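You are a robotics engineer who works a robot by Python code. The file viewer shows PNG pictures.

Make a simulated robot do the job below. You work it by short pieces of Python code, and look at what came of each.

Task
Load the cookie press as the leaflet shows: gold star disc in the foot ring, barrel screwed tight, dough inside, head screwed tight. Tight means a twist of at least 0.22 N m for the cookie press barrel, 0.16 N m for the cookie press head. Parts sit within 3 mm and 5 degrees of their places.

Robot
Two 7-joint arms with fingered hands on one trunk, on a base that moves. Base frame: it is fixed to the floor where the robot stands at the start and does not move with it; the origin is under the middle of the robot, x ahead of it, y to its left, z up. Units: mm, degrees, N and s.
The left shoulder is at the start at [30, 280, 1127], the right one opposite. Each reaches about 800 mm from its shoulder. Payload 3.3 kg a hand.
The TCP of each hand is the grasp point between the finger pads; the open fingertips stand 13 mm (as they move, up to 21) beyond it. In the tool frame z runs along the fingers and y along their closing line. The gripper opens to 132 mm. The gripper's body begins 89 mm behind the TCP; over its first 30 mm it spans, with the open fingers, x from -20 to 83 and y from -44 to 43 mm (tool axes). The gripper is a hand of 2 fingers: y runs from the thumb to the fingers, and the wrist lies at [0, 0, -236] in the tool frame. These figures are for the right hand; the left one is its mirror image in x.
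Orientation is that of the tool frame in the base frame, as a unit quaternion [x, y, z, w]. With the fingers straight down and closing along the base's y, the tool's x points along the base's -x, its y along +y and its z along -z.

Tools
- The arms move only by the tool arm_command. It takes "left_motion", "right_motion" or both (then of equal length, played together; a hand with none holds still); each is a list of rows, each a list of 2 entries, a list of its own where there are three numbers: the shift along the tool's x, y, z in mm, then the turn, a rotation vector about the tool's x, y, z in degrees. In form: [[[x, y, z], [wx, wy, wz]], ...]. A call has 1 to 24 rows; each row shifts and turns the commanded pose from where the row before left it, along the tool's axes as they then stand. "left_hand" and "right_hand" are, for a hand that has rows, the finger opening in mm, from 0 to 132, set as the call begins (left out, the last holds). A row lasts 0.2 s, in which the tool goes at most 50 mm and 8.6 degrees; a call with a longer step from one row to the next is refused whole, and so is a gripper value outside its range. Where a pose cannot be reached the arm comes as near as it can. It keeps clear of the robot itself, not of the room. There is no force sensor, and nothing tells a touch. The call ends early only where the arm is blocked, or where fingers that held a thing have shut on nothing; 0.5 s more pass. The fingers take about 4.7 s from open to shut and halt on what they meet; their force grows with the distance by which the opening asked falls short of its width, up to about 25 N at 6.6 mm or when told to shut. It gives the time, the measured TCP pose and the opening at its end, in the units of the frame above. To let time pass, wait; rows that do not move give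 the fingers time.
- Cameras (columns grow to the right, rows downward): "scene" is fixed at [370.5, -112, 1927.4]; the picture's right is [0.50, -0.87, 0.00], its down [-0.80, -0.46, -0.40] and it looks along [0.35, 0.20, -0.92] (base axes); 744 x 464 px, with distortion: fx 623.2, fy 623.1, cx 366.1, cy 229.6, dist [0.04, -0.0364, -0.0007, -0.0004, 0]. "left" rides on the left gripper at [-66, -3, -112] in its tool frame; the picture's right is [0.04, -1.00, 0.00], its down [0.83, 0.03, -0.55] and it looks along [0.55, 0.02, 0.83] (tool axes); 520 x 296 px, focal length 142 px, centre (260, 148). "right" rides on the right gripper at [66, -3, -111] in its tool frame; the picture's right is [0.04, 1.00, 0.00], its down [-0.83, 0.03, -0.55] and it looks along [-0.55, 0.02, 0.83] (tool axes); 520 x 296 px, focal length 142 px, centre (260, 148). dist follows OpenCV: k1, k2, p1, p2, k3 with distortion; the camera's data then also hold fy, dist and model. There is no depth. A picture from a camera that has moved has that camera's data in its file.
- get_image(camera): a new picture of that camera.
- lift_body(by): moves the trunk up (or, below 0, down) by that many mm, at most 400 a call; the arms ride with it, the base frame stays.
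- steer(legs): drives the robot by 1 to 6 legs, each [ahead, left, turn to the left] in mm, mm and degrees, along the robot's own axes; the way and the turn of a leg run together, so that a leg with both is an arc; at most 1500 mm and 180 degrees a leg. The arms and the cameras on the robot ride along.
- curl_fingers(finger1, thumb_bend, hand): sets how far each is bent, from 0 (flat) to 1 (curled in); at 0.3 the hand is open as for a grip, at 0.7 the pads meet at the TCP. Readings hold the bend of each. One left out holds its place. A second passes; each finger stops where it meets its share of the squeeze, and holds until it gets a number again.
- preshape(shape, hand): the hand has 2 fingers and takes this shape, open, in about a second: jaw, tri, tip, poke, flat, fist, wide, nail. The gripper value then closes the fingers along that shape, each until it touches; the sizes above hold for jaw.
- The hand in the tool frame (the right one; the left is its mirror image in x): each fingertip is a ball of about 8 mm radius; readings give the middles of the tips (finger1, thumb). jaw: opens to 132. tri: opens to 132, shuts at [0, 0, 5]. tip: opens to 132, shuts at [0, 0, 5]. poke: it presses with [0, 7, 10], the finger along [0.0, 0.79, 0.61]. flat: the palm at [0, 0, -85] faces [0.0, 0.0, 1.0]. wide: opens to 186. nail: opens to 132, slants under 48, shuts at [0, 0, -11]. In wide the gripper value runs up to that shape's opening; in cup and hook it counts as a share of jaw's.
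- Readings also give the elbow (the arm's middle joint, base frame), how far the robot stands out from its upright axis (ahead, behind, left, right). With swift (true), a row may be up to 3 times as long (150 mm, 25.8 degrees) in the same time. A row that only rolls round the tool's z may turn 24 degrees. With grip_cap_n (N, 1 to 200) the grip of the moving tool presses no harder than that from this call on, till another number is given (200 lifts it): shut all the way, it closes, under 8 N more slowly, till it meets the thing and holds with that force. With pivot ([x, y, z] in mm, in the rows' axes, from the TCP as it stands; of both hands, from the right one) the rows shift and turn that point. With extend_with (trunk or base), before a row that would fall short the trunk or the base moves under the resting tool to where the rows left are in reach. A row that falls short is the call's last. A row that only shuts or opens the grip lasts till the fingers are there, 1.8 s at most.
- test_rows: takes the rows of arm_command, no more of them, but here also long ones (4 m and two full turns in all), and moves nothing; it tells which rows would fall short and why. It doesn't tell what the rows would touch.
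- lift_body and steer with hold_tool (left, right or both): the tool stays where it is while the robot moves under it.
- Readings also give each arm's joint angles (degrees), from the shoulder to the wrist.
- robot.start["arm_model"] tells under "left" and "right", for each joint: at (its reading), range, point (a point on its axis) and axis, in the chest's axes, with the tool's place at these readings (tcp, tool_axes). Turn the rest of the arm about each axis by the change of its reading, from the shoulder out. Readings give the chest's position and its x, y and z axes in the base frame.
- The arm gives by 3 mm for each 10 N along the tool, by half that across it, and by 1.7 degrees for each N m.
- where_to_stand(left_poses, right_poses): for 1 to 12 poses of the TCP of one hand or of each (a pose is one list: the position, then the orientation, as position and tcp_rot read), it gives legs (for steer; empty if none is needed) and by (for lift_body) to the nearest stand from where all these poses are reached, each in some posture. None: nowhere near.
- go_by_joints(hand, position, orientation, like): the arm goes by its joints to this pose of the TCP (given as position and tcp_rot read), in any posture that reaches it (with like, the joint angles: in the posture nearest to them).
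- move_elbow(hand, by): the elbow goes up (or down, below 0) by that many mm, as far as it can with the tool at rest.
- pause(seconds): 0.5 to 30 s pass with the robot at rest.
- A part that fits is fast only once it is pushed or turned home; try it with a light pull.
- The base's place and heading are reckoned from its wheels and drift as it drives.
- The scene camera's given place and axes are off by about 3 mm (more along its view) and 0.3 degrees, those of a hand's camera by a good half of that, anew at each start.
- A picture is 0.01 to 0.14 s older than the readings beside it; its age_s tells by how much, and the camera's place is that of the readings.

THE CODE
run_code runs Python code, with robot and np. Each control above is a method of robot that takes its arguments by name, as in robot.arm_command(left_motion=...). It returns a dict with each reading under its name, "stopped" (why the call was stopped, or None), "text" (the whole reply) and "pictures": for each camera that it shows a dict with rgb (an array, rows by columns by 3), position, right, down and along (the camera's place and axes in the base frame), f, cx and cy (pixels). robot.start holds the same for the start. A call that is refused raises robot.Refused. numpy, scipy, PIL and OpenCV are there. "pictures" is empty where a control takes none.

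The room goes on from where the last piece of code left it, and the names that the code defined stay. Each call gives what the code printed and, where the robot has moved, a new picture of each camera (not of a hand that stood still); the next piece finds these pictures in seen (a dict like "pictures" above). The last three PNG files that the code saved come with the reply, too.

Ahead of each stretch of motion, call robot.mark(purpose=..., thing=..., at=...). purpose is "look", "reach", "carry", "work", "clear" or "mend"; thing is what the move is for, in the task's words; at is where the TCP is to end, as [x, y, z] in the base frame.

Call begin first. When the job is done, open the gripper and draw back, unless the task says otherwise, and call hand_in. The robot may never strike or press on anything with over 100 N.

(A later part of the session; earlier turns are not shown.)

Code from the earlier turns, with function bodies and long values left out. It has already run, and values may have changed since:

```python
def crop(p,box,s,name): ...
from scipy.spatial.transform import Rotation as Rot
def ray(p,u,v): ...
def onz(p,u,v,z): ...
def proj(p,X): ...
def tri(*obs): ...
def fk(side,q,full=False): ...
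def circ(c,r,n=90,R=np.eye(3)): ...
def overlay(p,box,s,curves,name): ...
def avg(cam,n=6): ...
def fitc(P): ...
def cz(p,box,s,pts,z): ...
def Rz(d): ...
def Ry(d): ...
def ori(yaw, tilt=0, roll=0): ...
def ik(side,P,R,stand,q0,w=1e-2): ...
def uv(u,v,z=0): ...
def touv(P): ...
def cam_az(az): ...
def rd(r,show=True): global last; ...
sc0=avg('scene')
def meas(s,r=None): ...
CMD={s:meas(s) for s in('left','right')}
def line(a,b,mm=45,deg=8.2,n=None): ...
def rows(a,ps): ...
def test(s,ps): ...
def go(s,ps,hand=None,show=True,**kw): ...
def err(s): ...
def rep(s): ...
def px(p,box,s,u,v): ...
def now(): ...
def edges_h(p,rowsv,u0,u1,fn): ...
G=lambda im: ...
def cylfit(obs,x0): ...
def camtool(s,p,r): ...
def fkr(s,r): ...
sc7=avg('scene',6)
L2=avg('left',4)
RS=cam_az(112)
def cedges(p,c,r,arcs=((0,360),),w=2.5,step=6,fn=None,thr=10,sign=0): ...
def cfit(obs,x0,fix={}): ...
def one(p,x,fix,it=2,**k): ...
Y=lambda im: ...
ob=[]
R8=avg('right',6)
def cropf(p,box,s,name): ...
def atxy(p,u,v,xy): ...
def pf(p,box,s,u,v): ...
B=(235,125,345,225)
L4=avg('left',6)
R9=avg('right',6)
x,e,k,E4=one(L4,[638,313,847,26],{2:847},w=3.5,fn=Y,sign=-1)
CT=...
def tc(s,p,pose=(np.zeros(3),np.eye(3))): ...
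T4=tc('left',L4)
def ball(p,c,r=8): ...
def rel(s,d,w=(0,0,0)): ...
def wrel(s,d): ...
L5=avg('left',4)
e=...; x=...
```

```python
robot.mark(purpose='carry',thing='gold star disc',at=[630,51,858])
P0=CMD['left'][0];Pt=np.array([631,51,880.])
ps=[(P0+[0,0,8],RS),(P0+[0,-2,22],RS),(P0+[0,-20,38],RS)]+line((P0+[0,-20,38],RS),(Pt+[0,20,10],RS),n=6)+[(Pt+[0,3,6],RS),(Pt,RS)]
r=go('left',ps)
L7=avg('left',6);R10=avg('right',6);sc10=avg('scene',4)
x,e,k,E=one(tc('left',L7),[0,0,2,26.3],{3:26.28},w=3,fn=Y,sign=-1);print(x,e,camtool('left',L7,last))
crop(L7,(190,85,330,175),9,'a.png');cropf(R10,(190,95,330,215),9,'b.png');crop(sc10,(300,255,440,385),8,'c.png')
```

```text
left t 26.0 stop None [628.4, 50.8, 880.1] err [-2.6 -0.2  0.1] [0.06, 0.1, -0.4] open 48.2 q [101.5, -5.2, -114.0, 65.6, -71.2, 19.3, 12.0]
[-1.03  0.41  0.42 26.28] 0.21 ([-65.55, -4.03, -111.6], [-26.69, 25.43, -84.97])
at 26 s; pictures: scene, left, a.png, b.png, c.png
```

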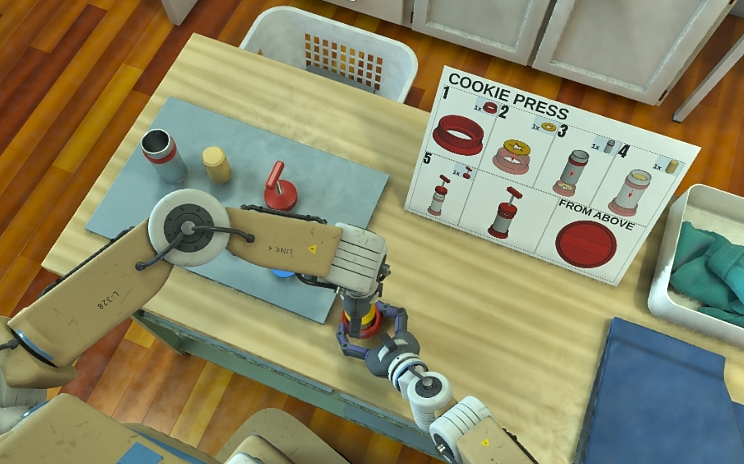

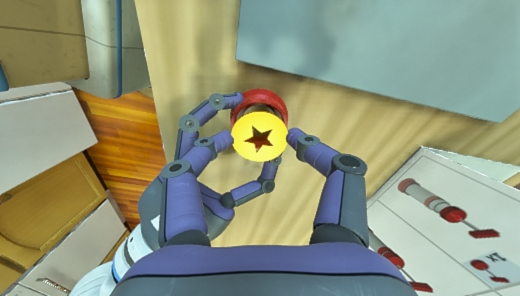

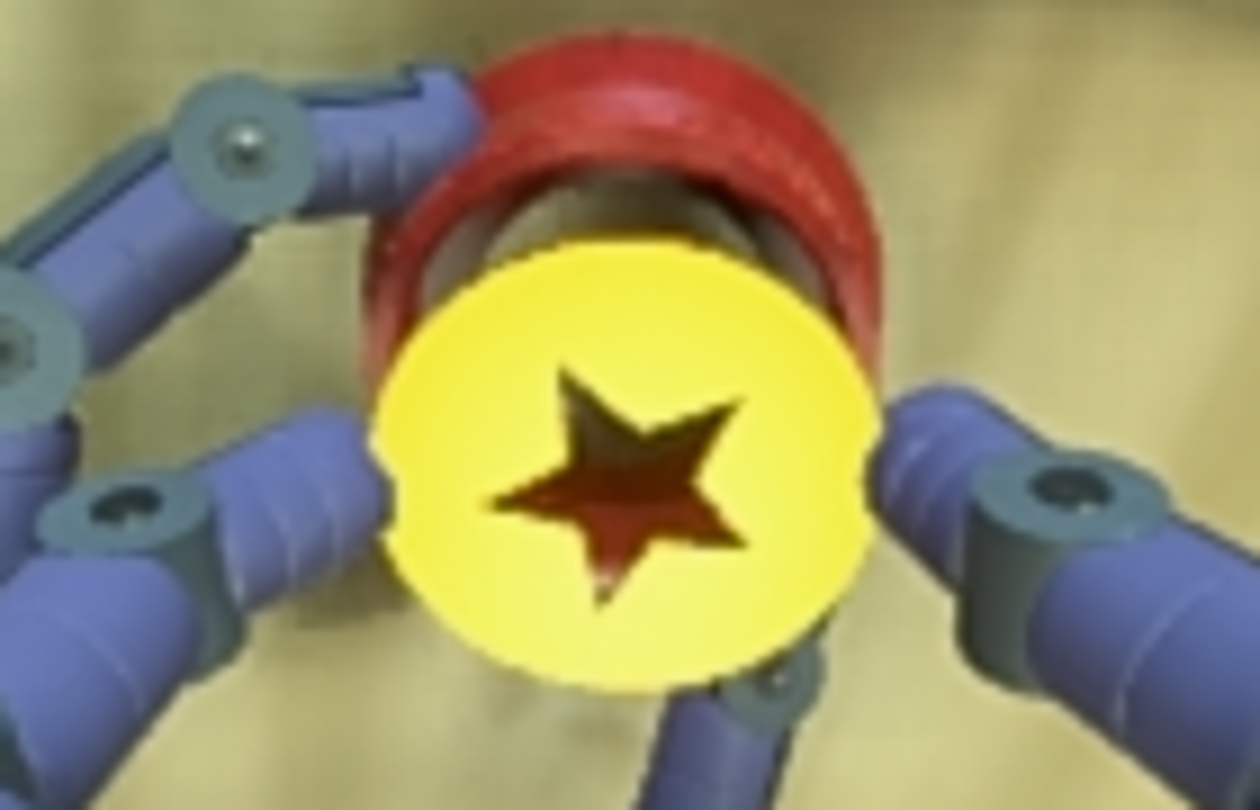

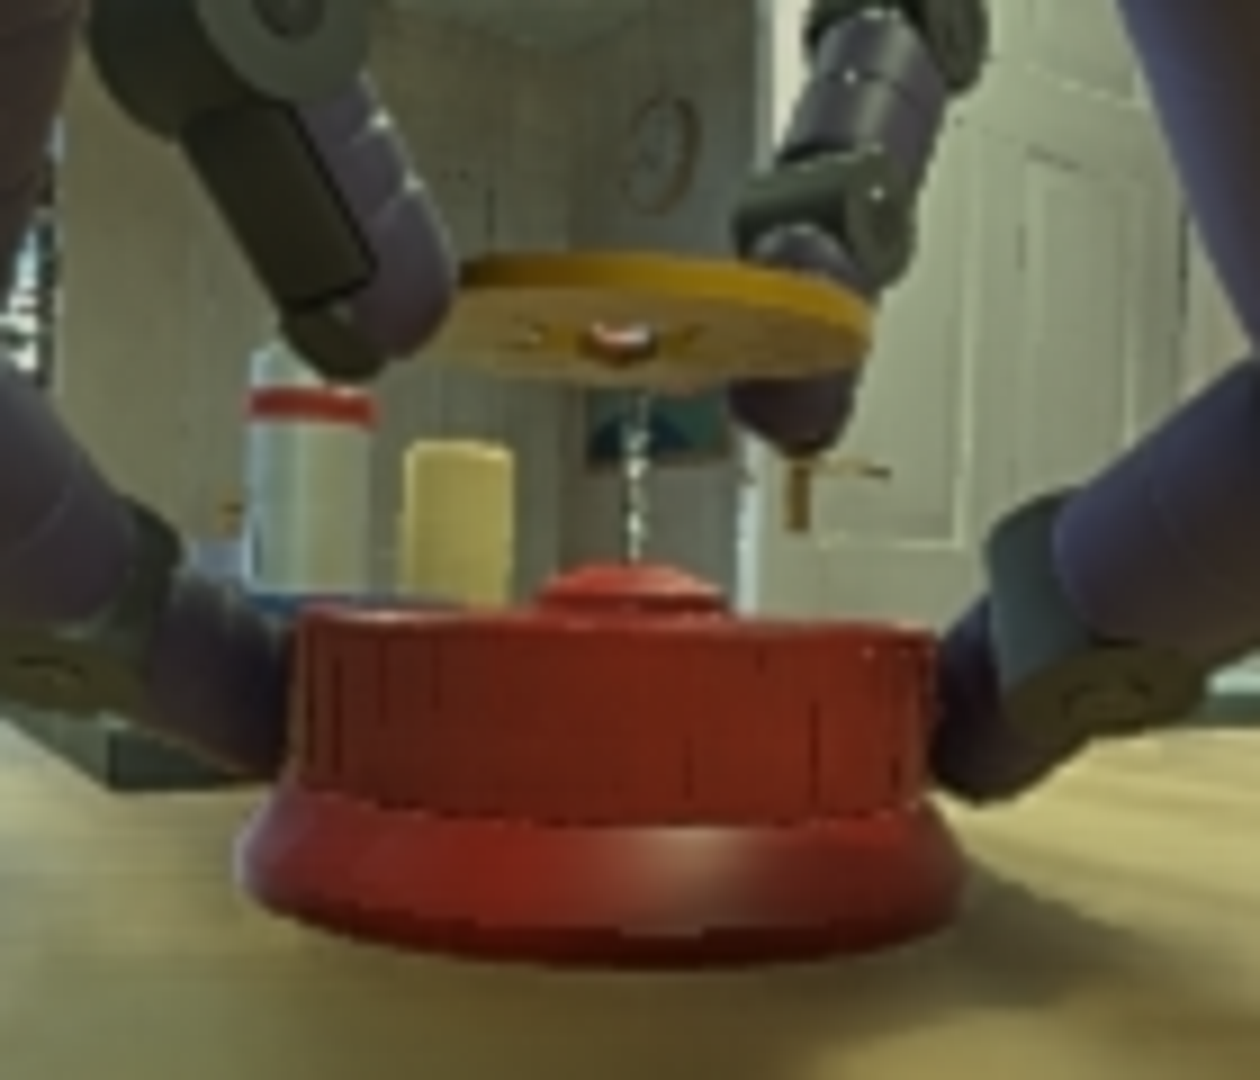

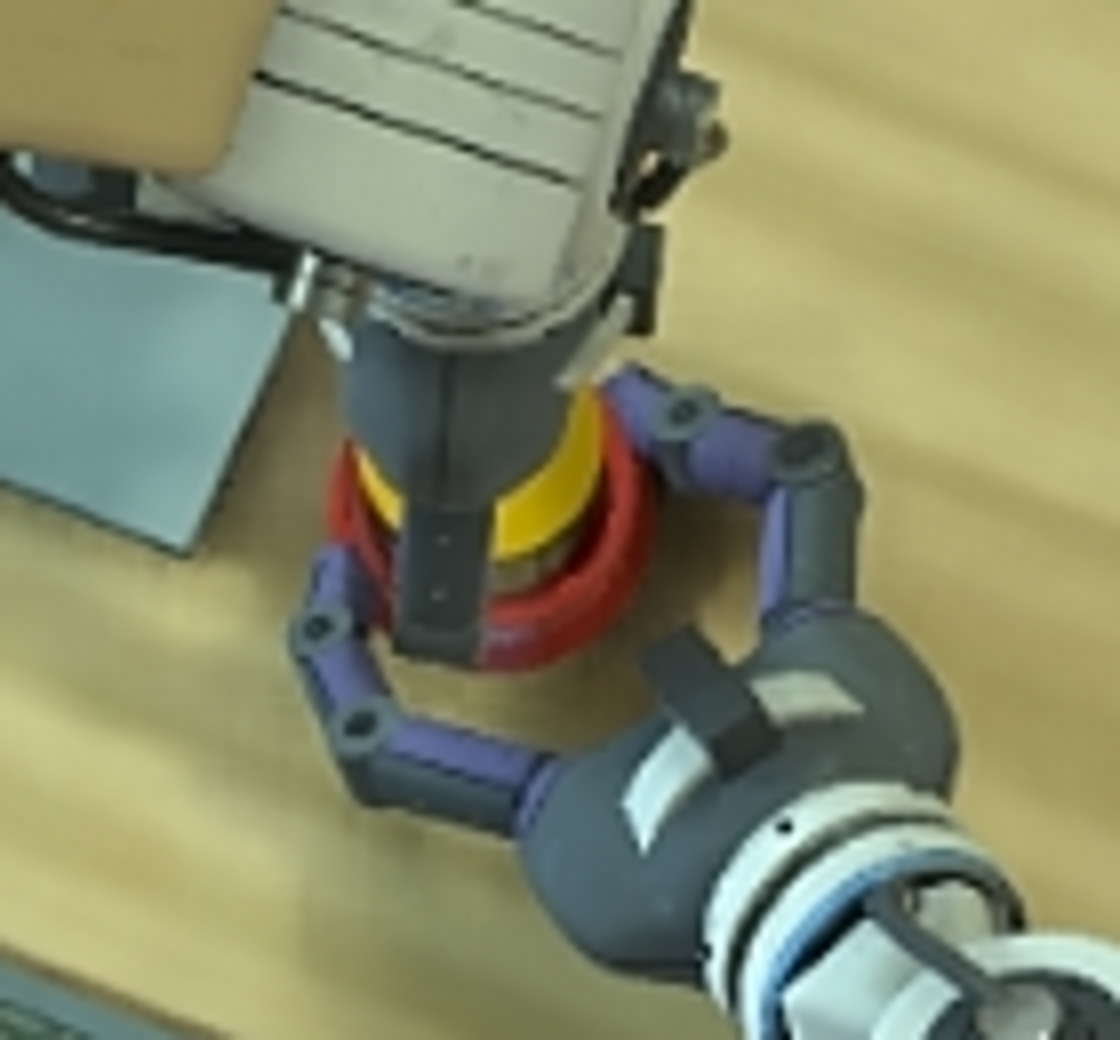

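```python
def az(p,u,v): d=ray(p,u,v)[1];return np.degrees(np.arctan2(d[1],d[0]))
B=(190,95,330,215)
aL,aR=az(*pf(R10,B,9,299,660)),az(*pf(R10,B,9,936,660));print('ring az',aL,aR,(aL+aR)/2,'cam',R10['position'])
Rd=lambda im:im[...,0]-im[...,1]
x,e,k,Ein=one(L7,[629,51,845,28],{2:845},arcs=[(45,180)],w=2.5,step=3,fn=Rd,sign=1);print('inner',x,e,k)
x,e,k,Efl=one(L7,[629,51,821.5,37],{2:821.5},arcs=[(35,140)],w=2.5,step=3,fn=Rd,sign=-1);print('flange',x,e,k)
print('outer top L/R',onz(*px(L7,(190,85),9,362,345),845),onz(*px(L7,(190,85),9,884,335),845))
x,e,k,E=one(L7,[628.4,51,878,26.3],{3:26.28},w=3,fn=Y,sign=-1);print('disc',x,e)
print('star az',az(*pf(R10,B,9,620,340)),'right edge az',az(*pf(R10,B,9,873,325)))
print(tri(pf(R10,B,9,620,336),px(L7,(190,85),9,629,475)))
for nm,arc,rr in(('in',[(0,360)],27.7),('out',[(-50,110)],32.5)):
    print(nm,one(sc7,[631,51,845,rr],{2:845},arcs=arc,w=2,fn=Rd,sign=1 if nm=='in' else -1)[:3])
c=np.array([629.5,51.5,0])
overlay(L7,(215,80,305,170),13,[circ(c+[0,0,z],r) for z,r in[(821.5,37),(845,32.5),(845,28)]],'a.png')
```

```text
ring az 77.66069198922517 49.58163621921657 63.62116410422087 cam [569.3 -70.9 846.6]
inner [628.95  46.53 845.    28.85] 0.25 45
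flange [628.48  48.66 821.5   36.07] 0.05 35
outer top L/R [596.77  42.16 845.  ] [657.06  64.71 845.  ]
disc [628.37  52.04 878.98  26.28] 0.18
star az 63.98896276345774 right edge az 52.78294432735941
(array([628.8,  50.7, 873.1]), [np.float64(0.2), np.float64(0.2)])
in (array([629.92,  48.63, 845.  ,  26.59]), 0.34, 60)
out (array([629.2 ,  48.22, 845.  ,  33.05]), 0.13, 27)
at 26 s; pictures: a.png
```

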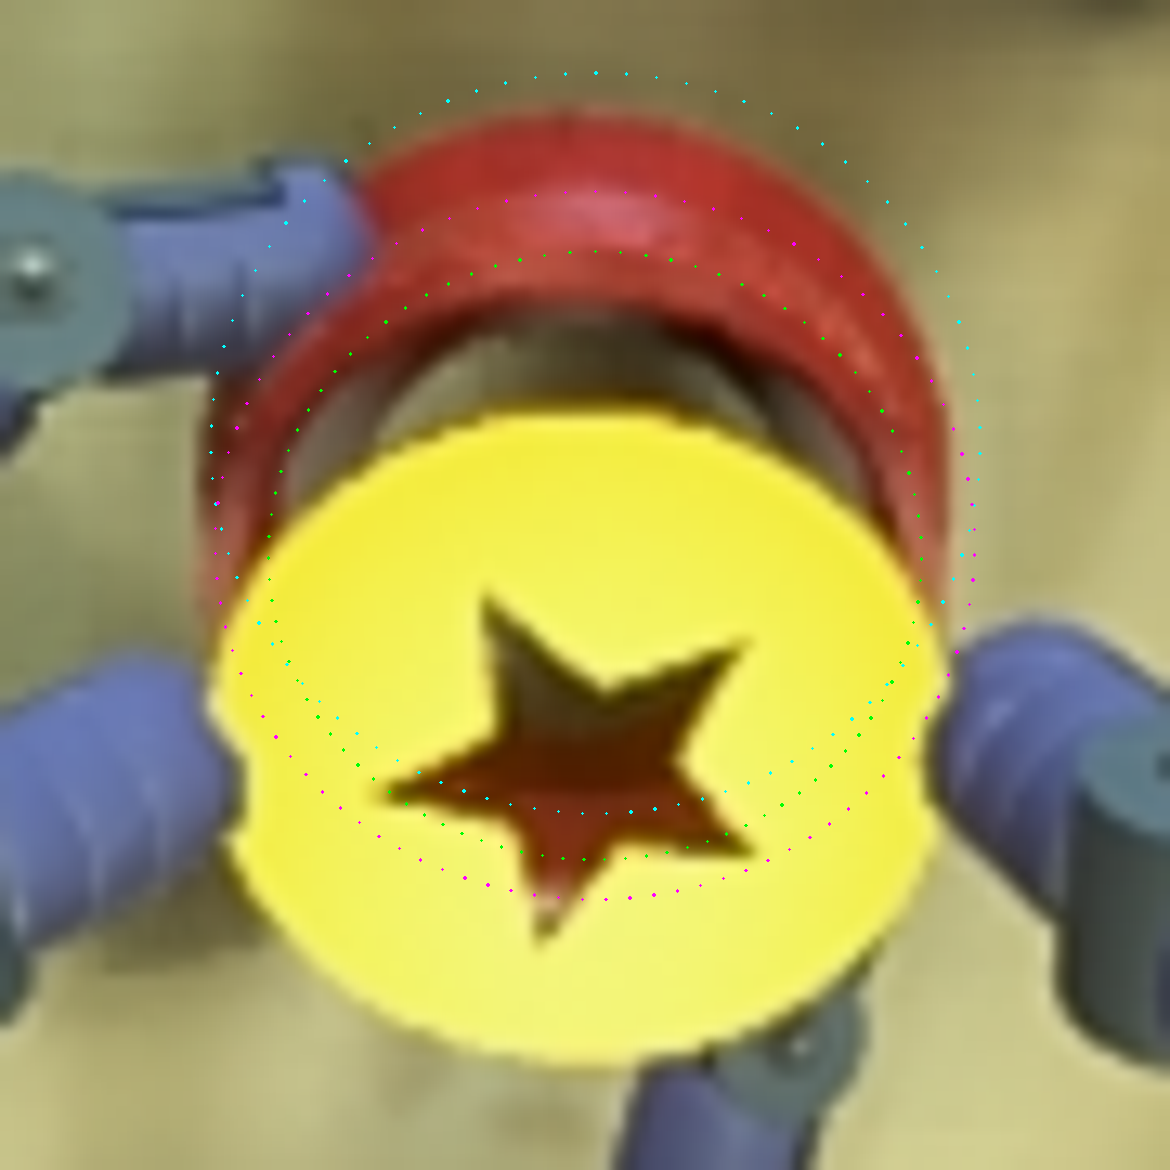

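```python
print(atxy(*pf(R10,B,9,350,380),(595,38)),atxy(*pf(R10,B,9,805,457),(661,64)),atxy(*pf(R10,B,9,620,620),(629,49)))
r=go('left',line(CMD['left'],wrel('left',[-.2,-2.5,-15]),n=3))
L8=avg('left',6);R11=avg('right',6)
crop(L8,(215,85,305,175),13,'a.png');cropf(R11,B,9,'b.png')
```

```text
[596.65  37.58 863.42] [661.55  63.62 863.61] [628.89  49.05 842.95]
left t 27.1 stop None [629.6, 49.8, 864.7] err [-1.2  1.3 -0.3] [0.22, 0.13, -0.4] open 48.2 q [99.6, -6.1, -114.9, 64.1, -70.0, 18.3, 11.8]
at 27 s; pictures: scene, left, a.png, b.png
```

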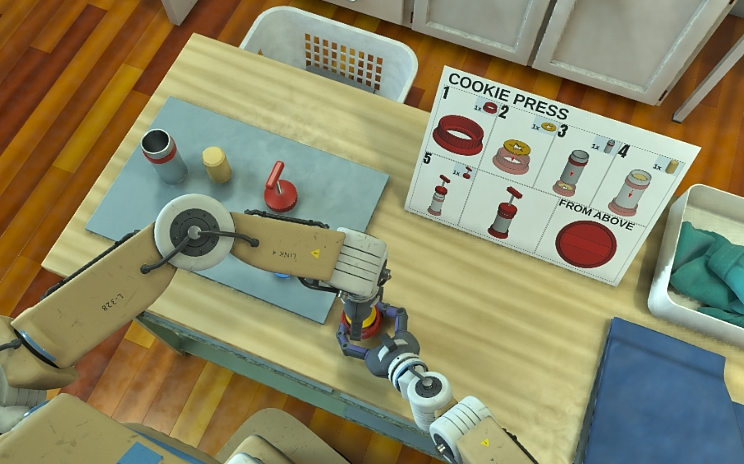

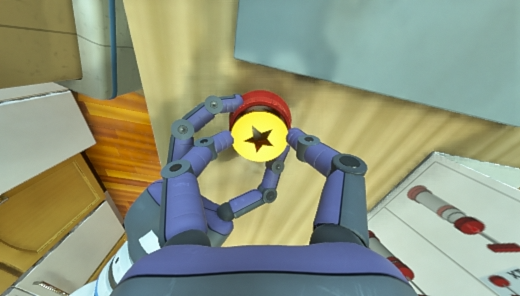

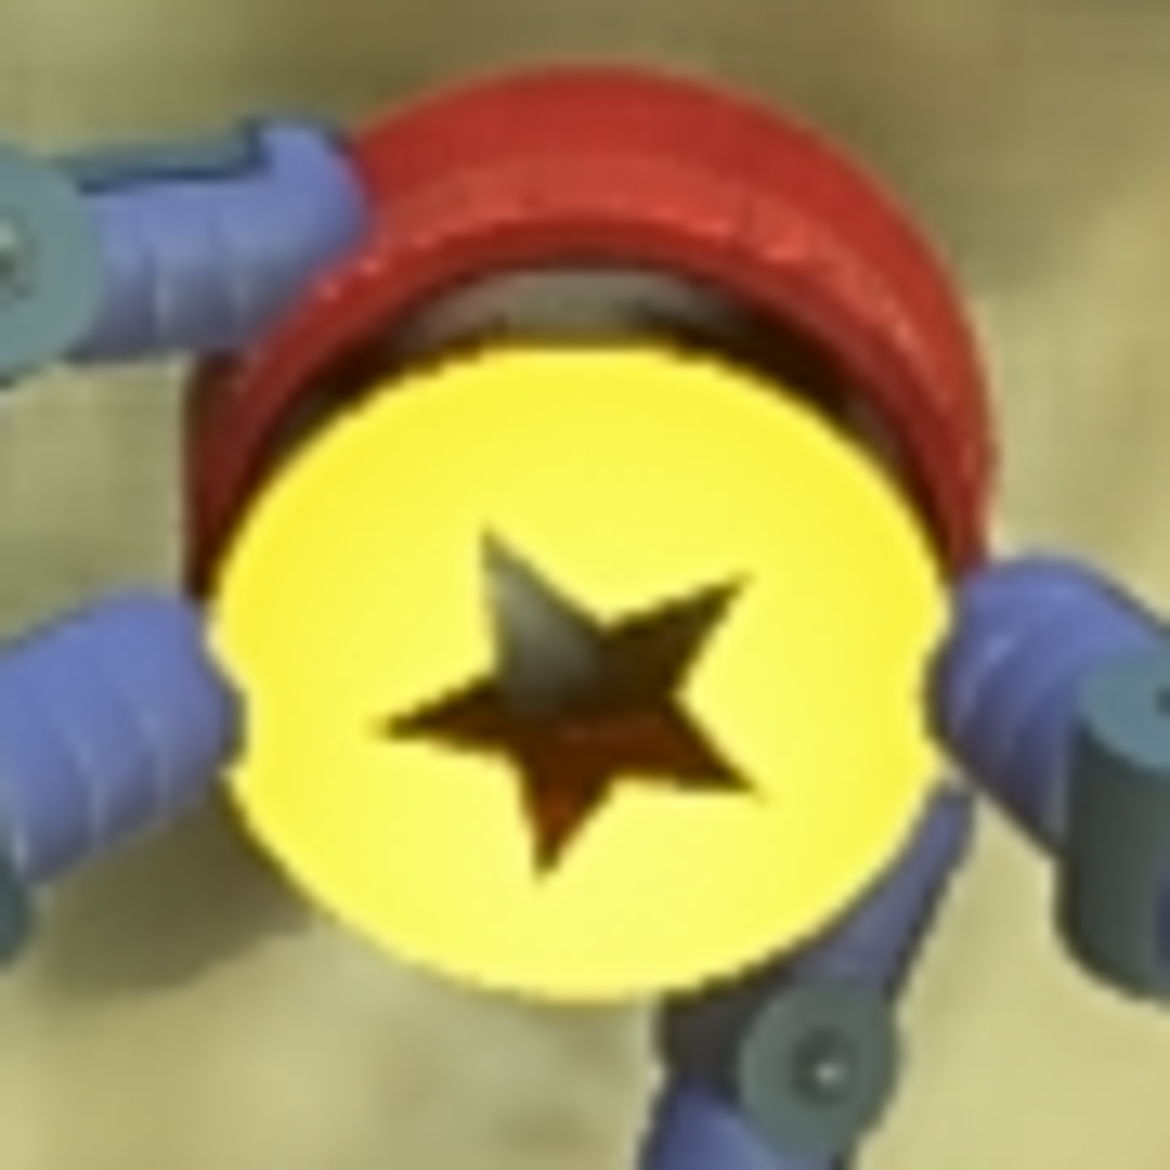

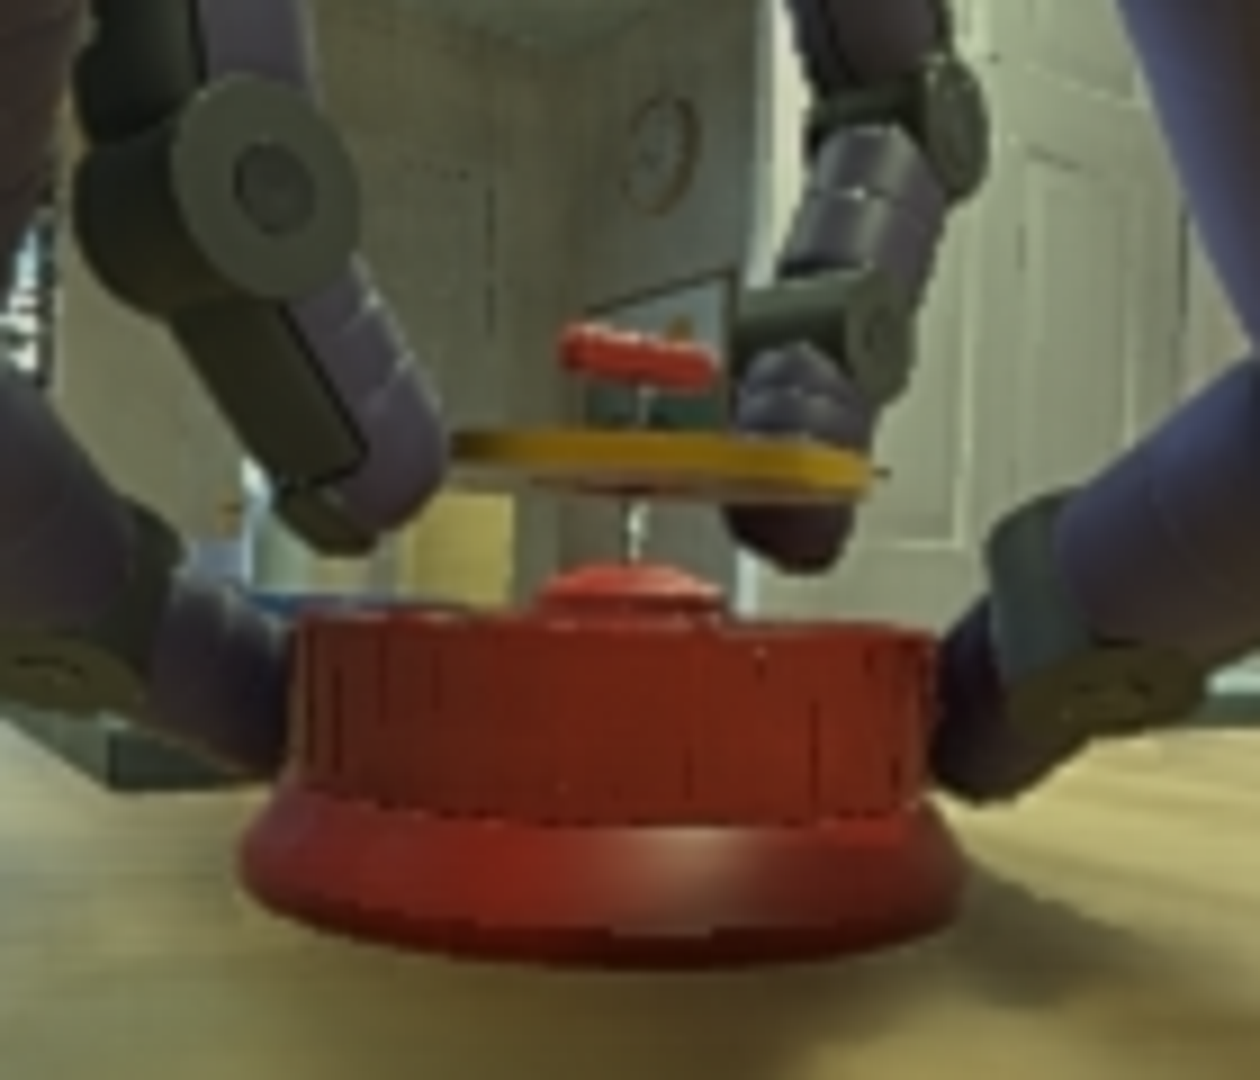

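```python
T8=tc('left',L8)
x,e,k,E=one(T8,[0,0,1.5,26.3],{2:1.5},w=3,fn=Y,sign=-1,arcs=[(-70,70),(110,250)]);print('disc',x,e)
stp=[(483,528),(750,577),(762,797),(542,880),(374,730)]
print('star',np.mean([onz(*px(T8,(215,85),13,*q),1.5) for q in stp],0))
for z in (18.5,19.5):
    print('inner',one(T8,[0,0,z,27.5],{2:z},arcs=[(105,255)],w=2,step=3,fn=lambda im:im[...,0],sign=1)[:3])
    print('flange',one(T8,[0,0,z+23,36],{2:z+23},arcs=[(150,265)],w=2.5,step=3,fn=Rd,sign=-1)[:3])
    print(onz(*px(T8,(215,85),13,184,560),z),onz(*px(T8,(215,85),13,988,540),z))
print('disc right edge az',az(*pf(R11,B,9,873,485)),'expected',63.62-np.degrees(np.arcsin(26.3/32.3*np.sin(np.radians(14.04)))))
print([atxy(*pf(R11,B,9,u,v),xy)[2] for u,v,xy in[(620,428,(617,25)),(620,470,(617,25)),(620,498,(640,72)),(620,628,(615,20))]])
```

```text
disc [-0.47  0.42  1.5  26.7 ] 0.18
star [-0.3   0.41  1.5 ]
inner (array([ 1.15,  0.34, 18.5 , 28.55]), 0.19, 49)
flange (array([ 0.41,  0.21, 41.5 , 35.74]), 0.03, 39)
[-5.06 31.26 18.5 ] [ -4.21 -31.02  18.5 ]
inner (array([ 1.57,  0.34, 19.5 , 28.7 ]), 0.16, 48)
flange (array([ 0.86,  0.25, 42.5 , 35.99]), 0.03, 39)
[-4.59 31.52 19.5 ] [ -3.74 -31.23  19.5 ]
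disc right edge az 52.54803734120442 expected 52.22718808304558
[np.float64(859.8000025785266), np.float64(856.279461645766), np.float64(857.5140143418124), np.float64(843.193261785411)]
at 27 s; pictures: none, as the robot has not moved
```

```python
r=go('left',line(CMD['left'],rel('left',[1.1,-.2,5.5]),n=2))
L9=avg('left',3);R12=avg('right',3);cropf(R12,B,7,'b.png')
robot.mark(purpose='clear',thing='gold star disc',at=CMD['left'][0].round().tolist())
r=go('left',[CMD['left']],hand=62)
L10=avg('left',6);crop(L10,(215,85,305,175),13,'a.png')
```

```text
left t 27.8 stop None [629.1, 48.2, 860.1] err [-2.3   0.64  0.6 ] [0.19, 0.29, -0.4] open 48.2 q [98.8, -6.6, -115.4, 63.1, -69.6, 18.2, 11.5]
left t 28.7 stop None [629.2, 48.2, 860.3] err [-2.2   0.64  0.8 ] [0.06, 0.1, -0.4] open 62.0 q [98.9, -6.6, -115.4, 63.2, -69.6, 18.2, 11.5]
at 29 s; pictures: scene, left, b.png, a.png
```

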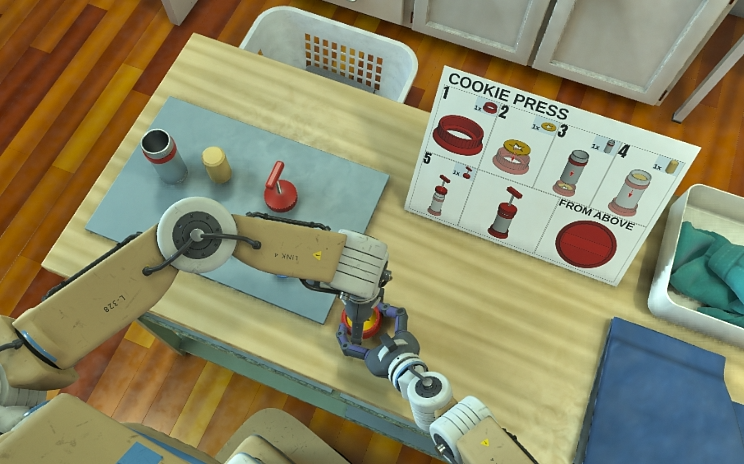

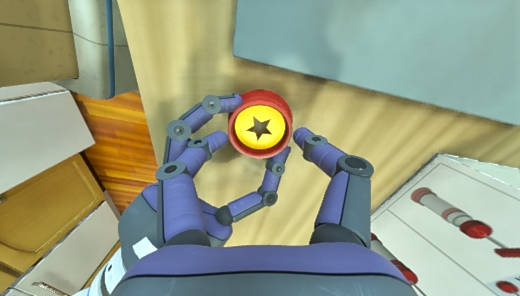

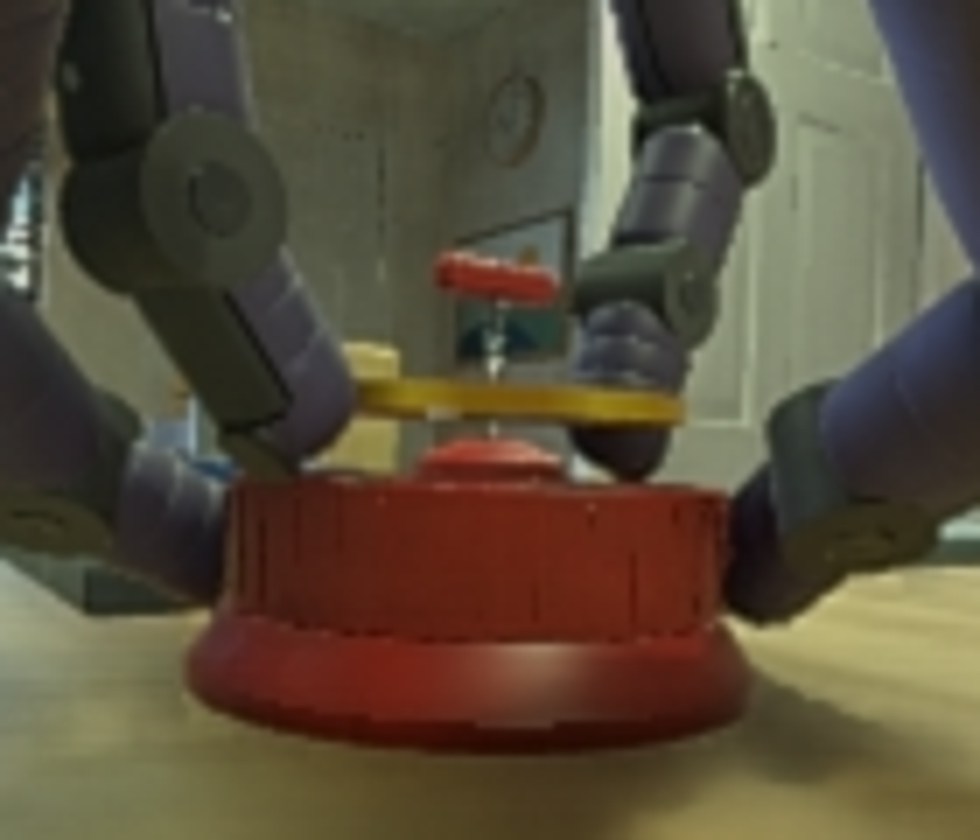

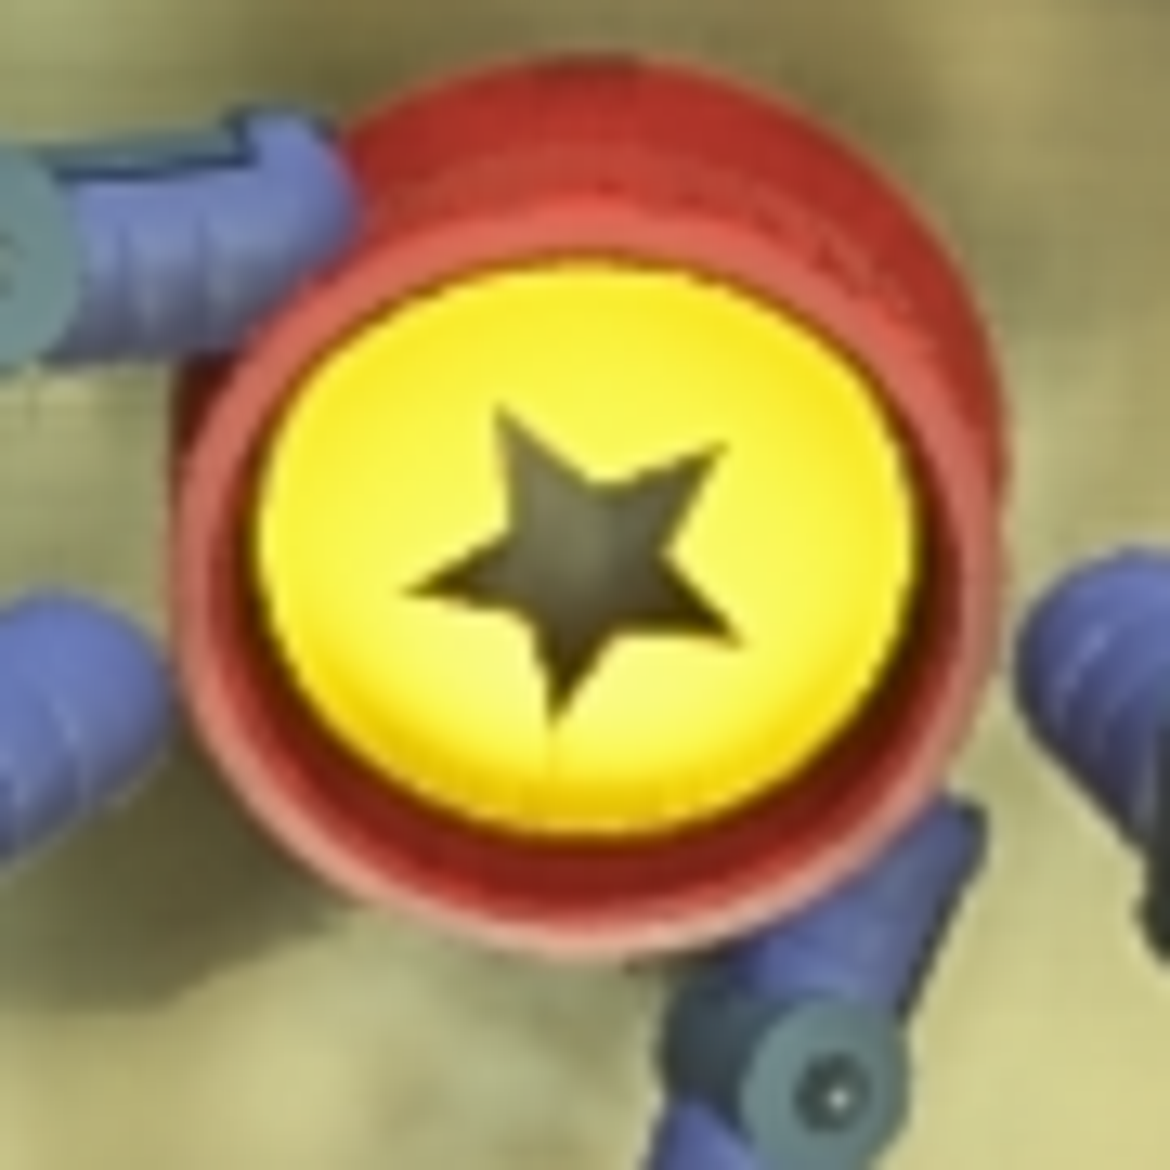

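```python
T10=tc('left',L10)
m=np.array([onz(*px(T8,(215,85),13,*q),1.5) for q in stp])
q2=[(497,403),(728,443),(743,647),(552,725),(404,594)]
for z in(24,26,28):
    m2=np.array([onz(*px(T10,(215,85),13,*q),z) for q in q2]);print(z,m2.mean(0),np.linalg.norm(m2-m2.mean(0),axis=1)/np.linalg.norm(m-m.mean(0),axis=1))
print('disc',one(T10,[0,0,26,26.3],{3:26.5},w=3,fn=G,sign=-1,arcs=[(-120,120)])[:3])
print('ring out',one(T10,[0,0,14,31.3],{2:14},w=2,fn=Rd,sign=-1,arcs=[(-10,80),(-100,-55),(95,115)])[:3])
print('ring in',one(T10,[0,0,14,28],{2:14},w=1.5,fn=G,sign=1,arcs=[(-125,125)])[:3])
WC=CMD['left'][0].copy();print(WC)
RB=cam_az(188);Pb=np.array([702,521,985.])
a=wrel('left',[0,0,25]);b=(a[0]+[0,18,35],RS)
mid=line(b,(Pb+[0,-12,10],RB),n=11)
zz=np.interp(np.arange(1,12),[0,3,6,11],[b[0][2],965,992,995]);mid=[(np.r_[p[:2],z],R) for (p,R),z in zip(mid,zz)]
ps=[a,b]+mid+[(Pb,RB)]
test('left',ps+[(Pb-[0,0,40],RB),(Pb,RB)])
```

```text
24 [-0.54  0.31 24.  ] [1.   1.   1.   0.99 1.  ]
26 [ 0.42  0.36 26.  ] [1.02 1.02 1.01 1.01 1.01]
28 [ 1.37  0.4  28.  ] [1.03 1.03 1.02 1.02 1.03]
disc (array([-0.25,  0.28, 24.75, 26.5 ]), 0.1, 40)
ring out (array([-2.21,  0.07, 14.  , 31.89]), 0.39, 27)
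ring in (array([-0.15,  0.22, 14.  , 28.72]), 0.09, 42)
[631.4   47.56 859.5 ]
every row is in reach
left fingertips at the last pose, as now bent (base frame): [[706.0, 483.0, 981.0], [695.0, 560.0, 981.0]]
at 29 s; pictures: scene
```

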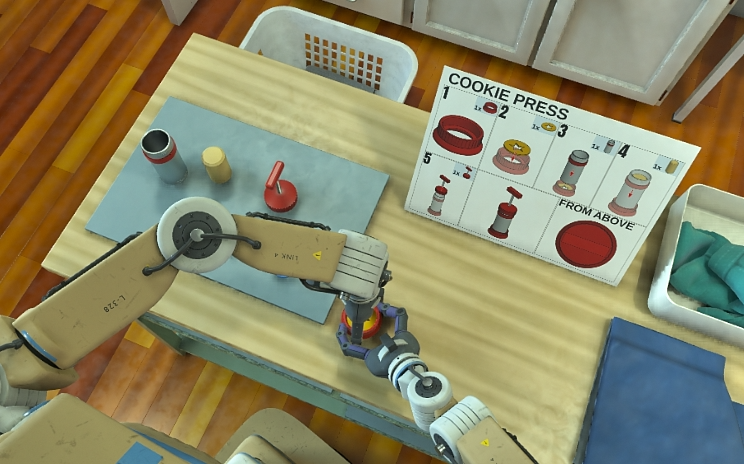

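```python
robot.mark(purpose='reach',thing='cookie press barrel',at=[702,521,946])
r=go('left',ps,hand=76)
L11=avg('left',6);R13=avg('right',4);sc11=avg('scene',4)
crop(L11,(200,70,320,170),11,'a.png');crop(sc11,(325,280,425,380),10,'b.png');print(last['chest position'])
```

```text
left t 32.8 stop None [700.9, 521.5, 983.8] err [-1.1  0.5 -1.2] [-0.01, 0.11, -0.09] open 75.8 q [119.6, 39.3, -145.7, 45.9, -78.8, 40.6, 16.4]
[193.7, 45.4, 1195.9]
at 33 s; pictures: scene, left, a.png, b.png
```

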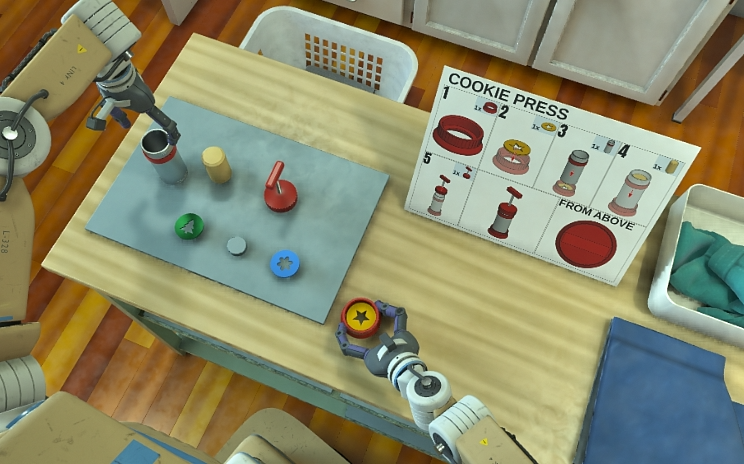

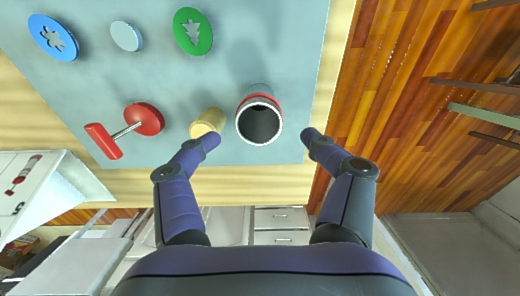

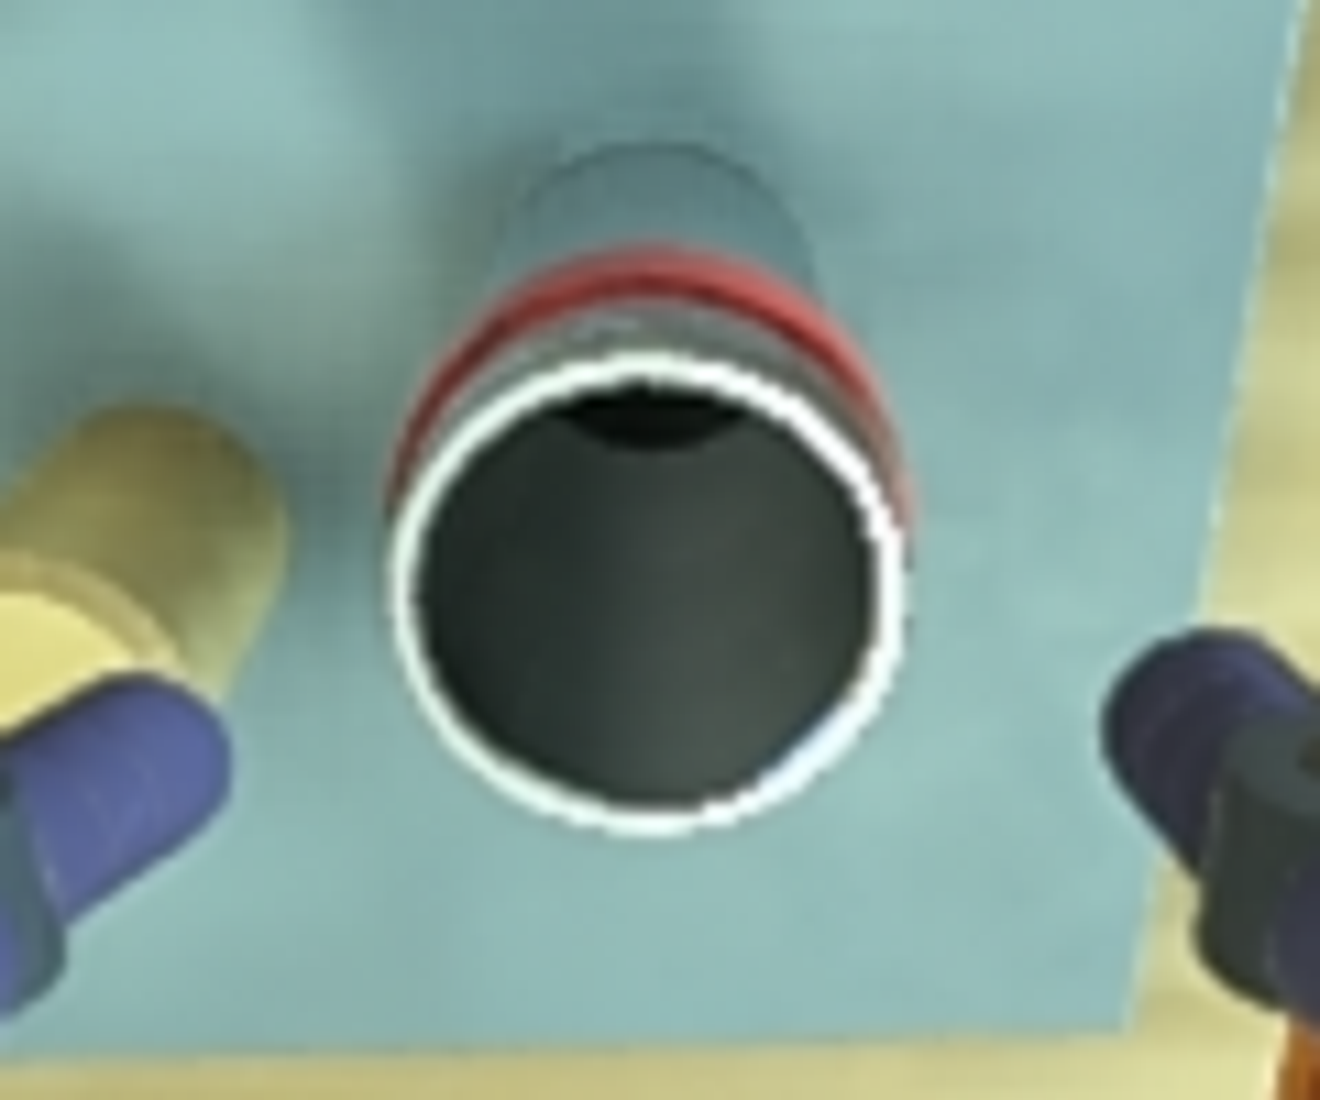

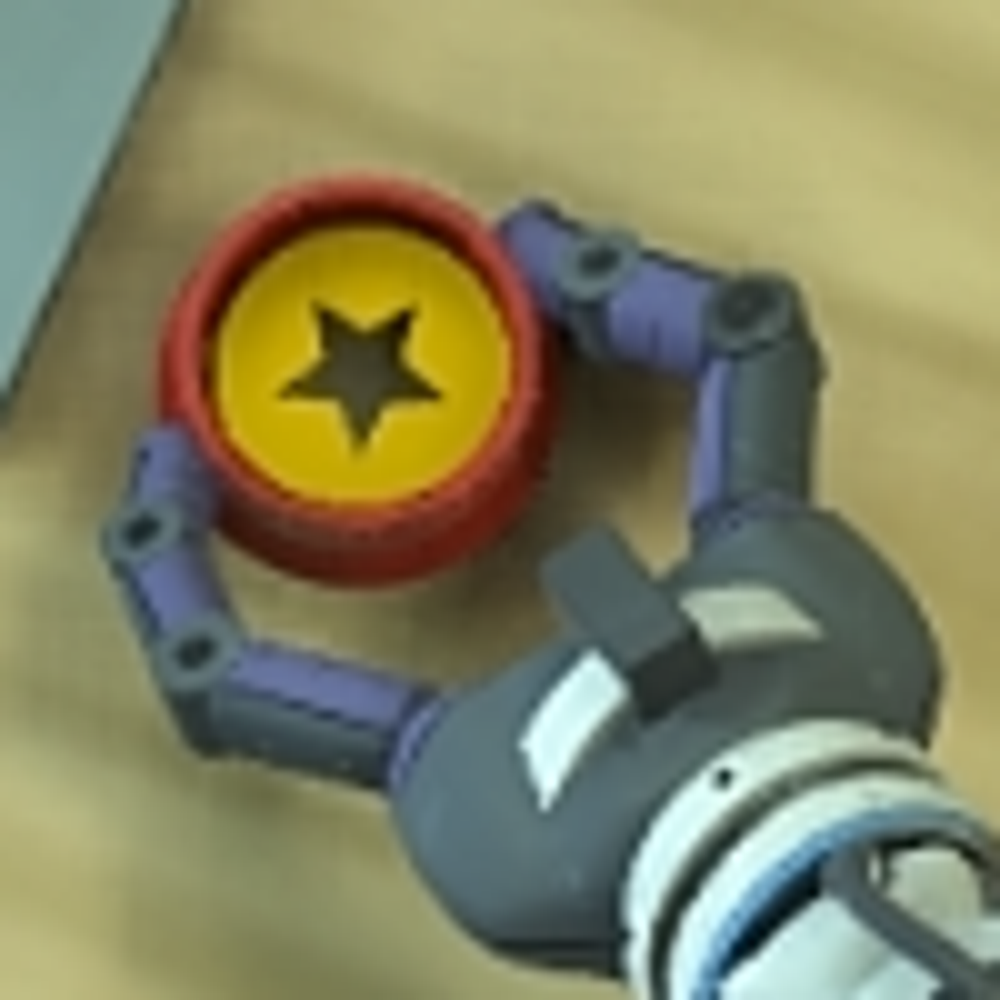

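```python
T11=tc('left',L11);Rr=lambda im:im[...,0]
for z in(30,33,36):
    xi,e,k,Ei=one(T11,[0,1,z,24],{2:z},w=2.5,fn=Rr,sign=1);xo,e2,k,Eo=one(T11,[*xi[:3],27],{2:z},w=2,fn=Rr,sign=-1);print(xi,e,xo,e2)
for z in(155,158):
    a_=onz(*px(T11,(200,70),11,650,142),z);b_=onz(*px(T11,(200,70),11,650,452),z);print(z,a_,b_,(a_[0]+b_[0]+2.9)/2)
x,e,k,E1=one(L2,[702,520,950,24],{2:950},w=2.5,fn=Rr,sign=1);print('L2',x,e)
x,e,k,Es=one(sc0,[702,519,950,24],{2:950},w=2.5,fn=Rr,sign=1);print('sc',x,e)
print('L11',cfit([(L11,Ei)],x,{2:950}),cfit([(L11,Ei),(L2,E1)],x),cfit([(L11,Ei),(sc0,Es)],x),camtool('left',L11,last))
```

```text
[-1.31  1.69 30.   22.82] 0.2 [-0.89  1.41 30.   25.44] 0.12
[ 0.06  1.8  33.   23.31] 0.21 [ 0.46  1.5  33.   25.98] 0.13
[ 1.42  1.91 36.   23.79] 0.2 [ 1.83  1.59 36.   26.51] 0.13
155 [-24.88   1.29 155.  ] [ 24.89   3.61 155.  ] 1.4579115475421787
158 [-24.42   1.33 158.  ] [ 25.91   3.68 158.  ] 2.193955497514559
L2 [700.99 516.73 950.    23.06] 0.36
sc [701.36 518.22 950.    23.64] 0.17
L11 (array([701.45, 517.95, 950.  ,  23.42]), 0.21, 60) (array([701.23, 517.59, 949.43,  23.29]), 0.42, 120) (array([701.37, 518.  , 950.2 ,  23.5 ]), 0.22, 120) ([-65.68, -1.23, -112.07], [-26.66, 25.53, -84.93])
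at 33 s; pictures: none, as the robot has not moved
```

```python
r=go('left',line(CMD['left'],rel('left',[1.1,1.6,40]),n=4),hand=64)
L12=avg('left',4);T12=tc('left',L12)
xi,e,k,Ei=one(T12,[0,0,-6,23.5],{3:23.5},w=2.5,fn=Rr,sign=1);print(xi,e)
if abs(xi[0]+.3)<1.5 and abs(xi[1])<2:
    r=go('left',[CMD['left']],hand=0,grip_cap_n=14)
    L13=avg('left',4);T13=tc('left',L13)
    xi,e,k,Ei=one(T13,[0,0,-6,23.5],{3:23.5},w=2.5,fn=Rr,sign=1);print(xi,e)
    crop(L13,(200,80,320,180),11,'a.png')
PBg=CMD['left'][0].copy()
```

```text
left t 34.2 stop None [701.2, 519.6, 945.3] err [-2.11  0.03  0.3 ] [-0.02, 0.23, -0.09] open 64.4 q [115.3, 42.6, -140.6, 49.7, -74.9, 34.8, 20.5]
[ 0.47 -0.57 -3.64 23.5 ] 0.41
left t 36.3 stop None [701.5, 519.9, 945.4] err [-1.81  0.33  0.4 ] [-0.01, 0.11, -0.09] open 48.1 q [115.3, 42.4, -140.9, 49.2, -74.9, 35.2, 20.1]
[ 0.15  0.74 -5.21 23.5 ] 0.26
at 36 s; pictures: scene, left, a.png
```

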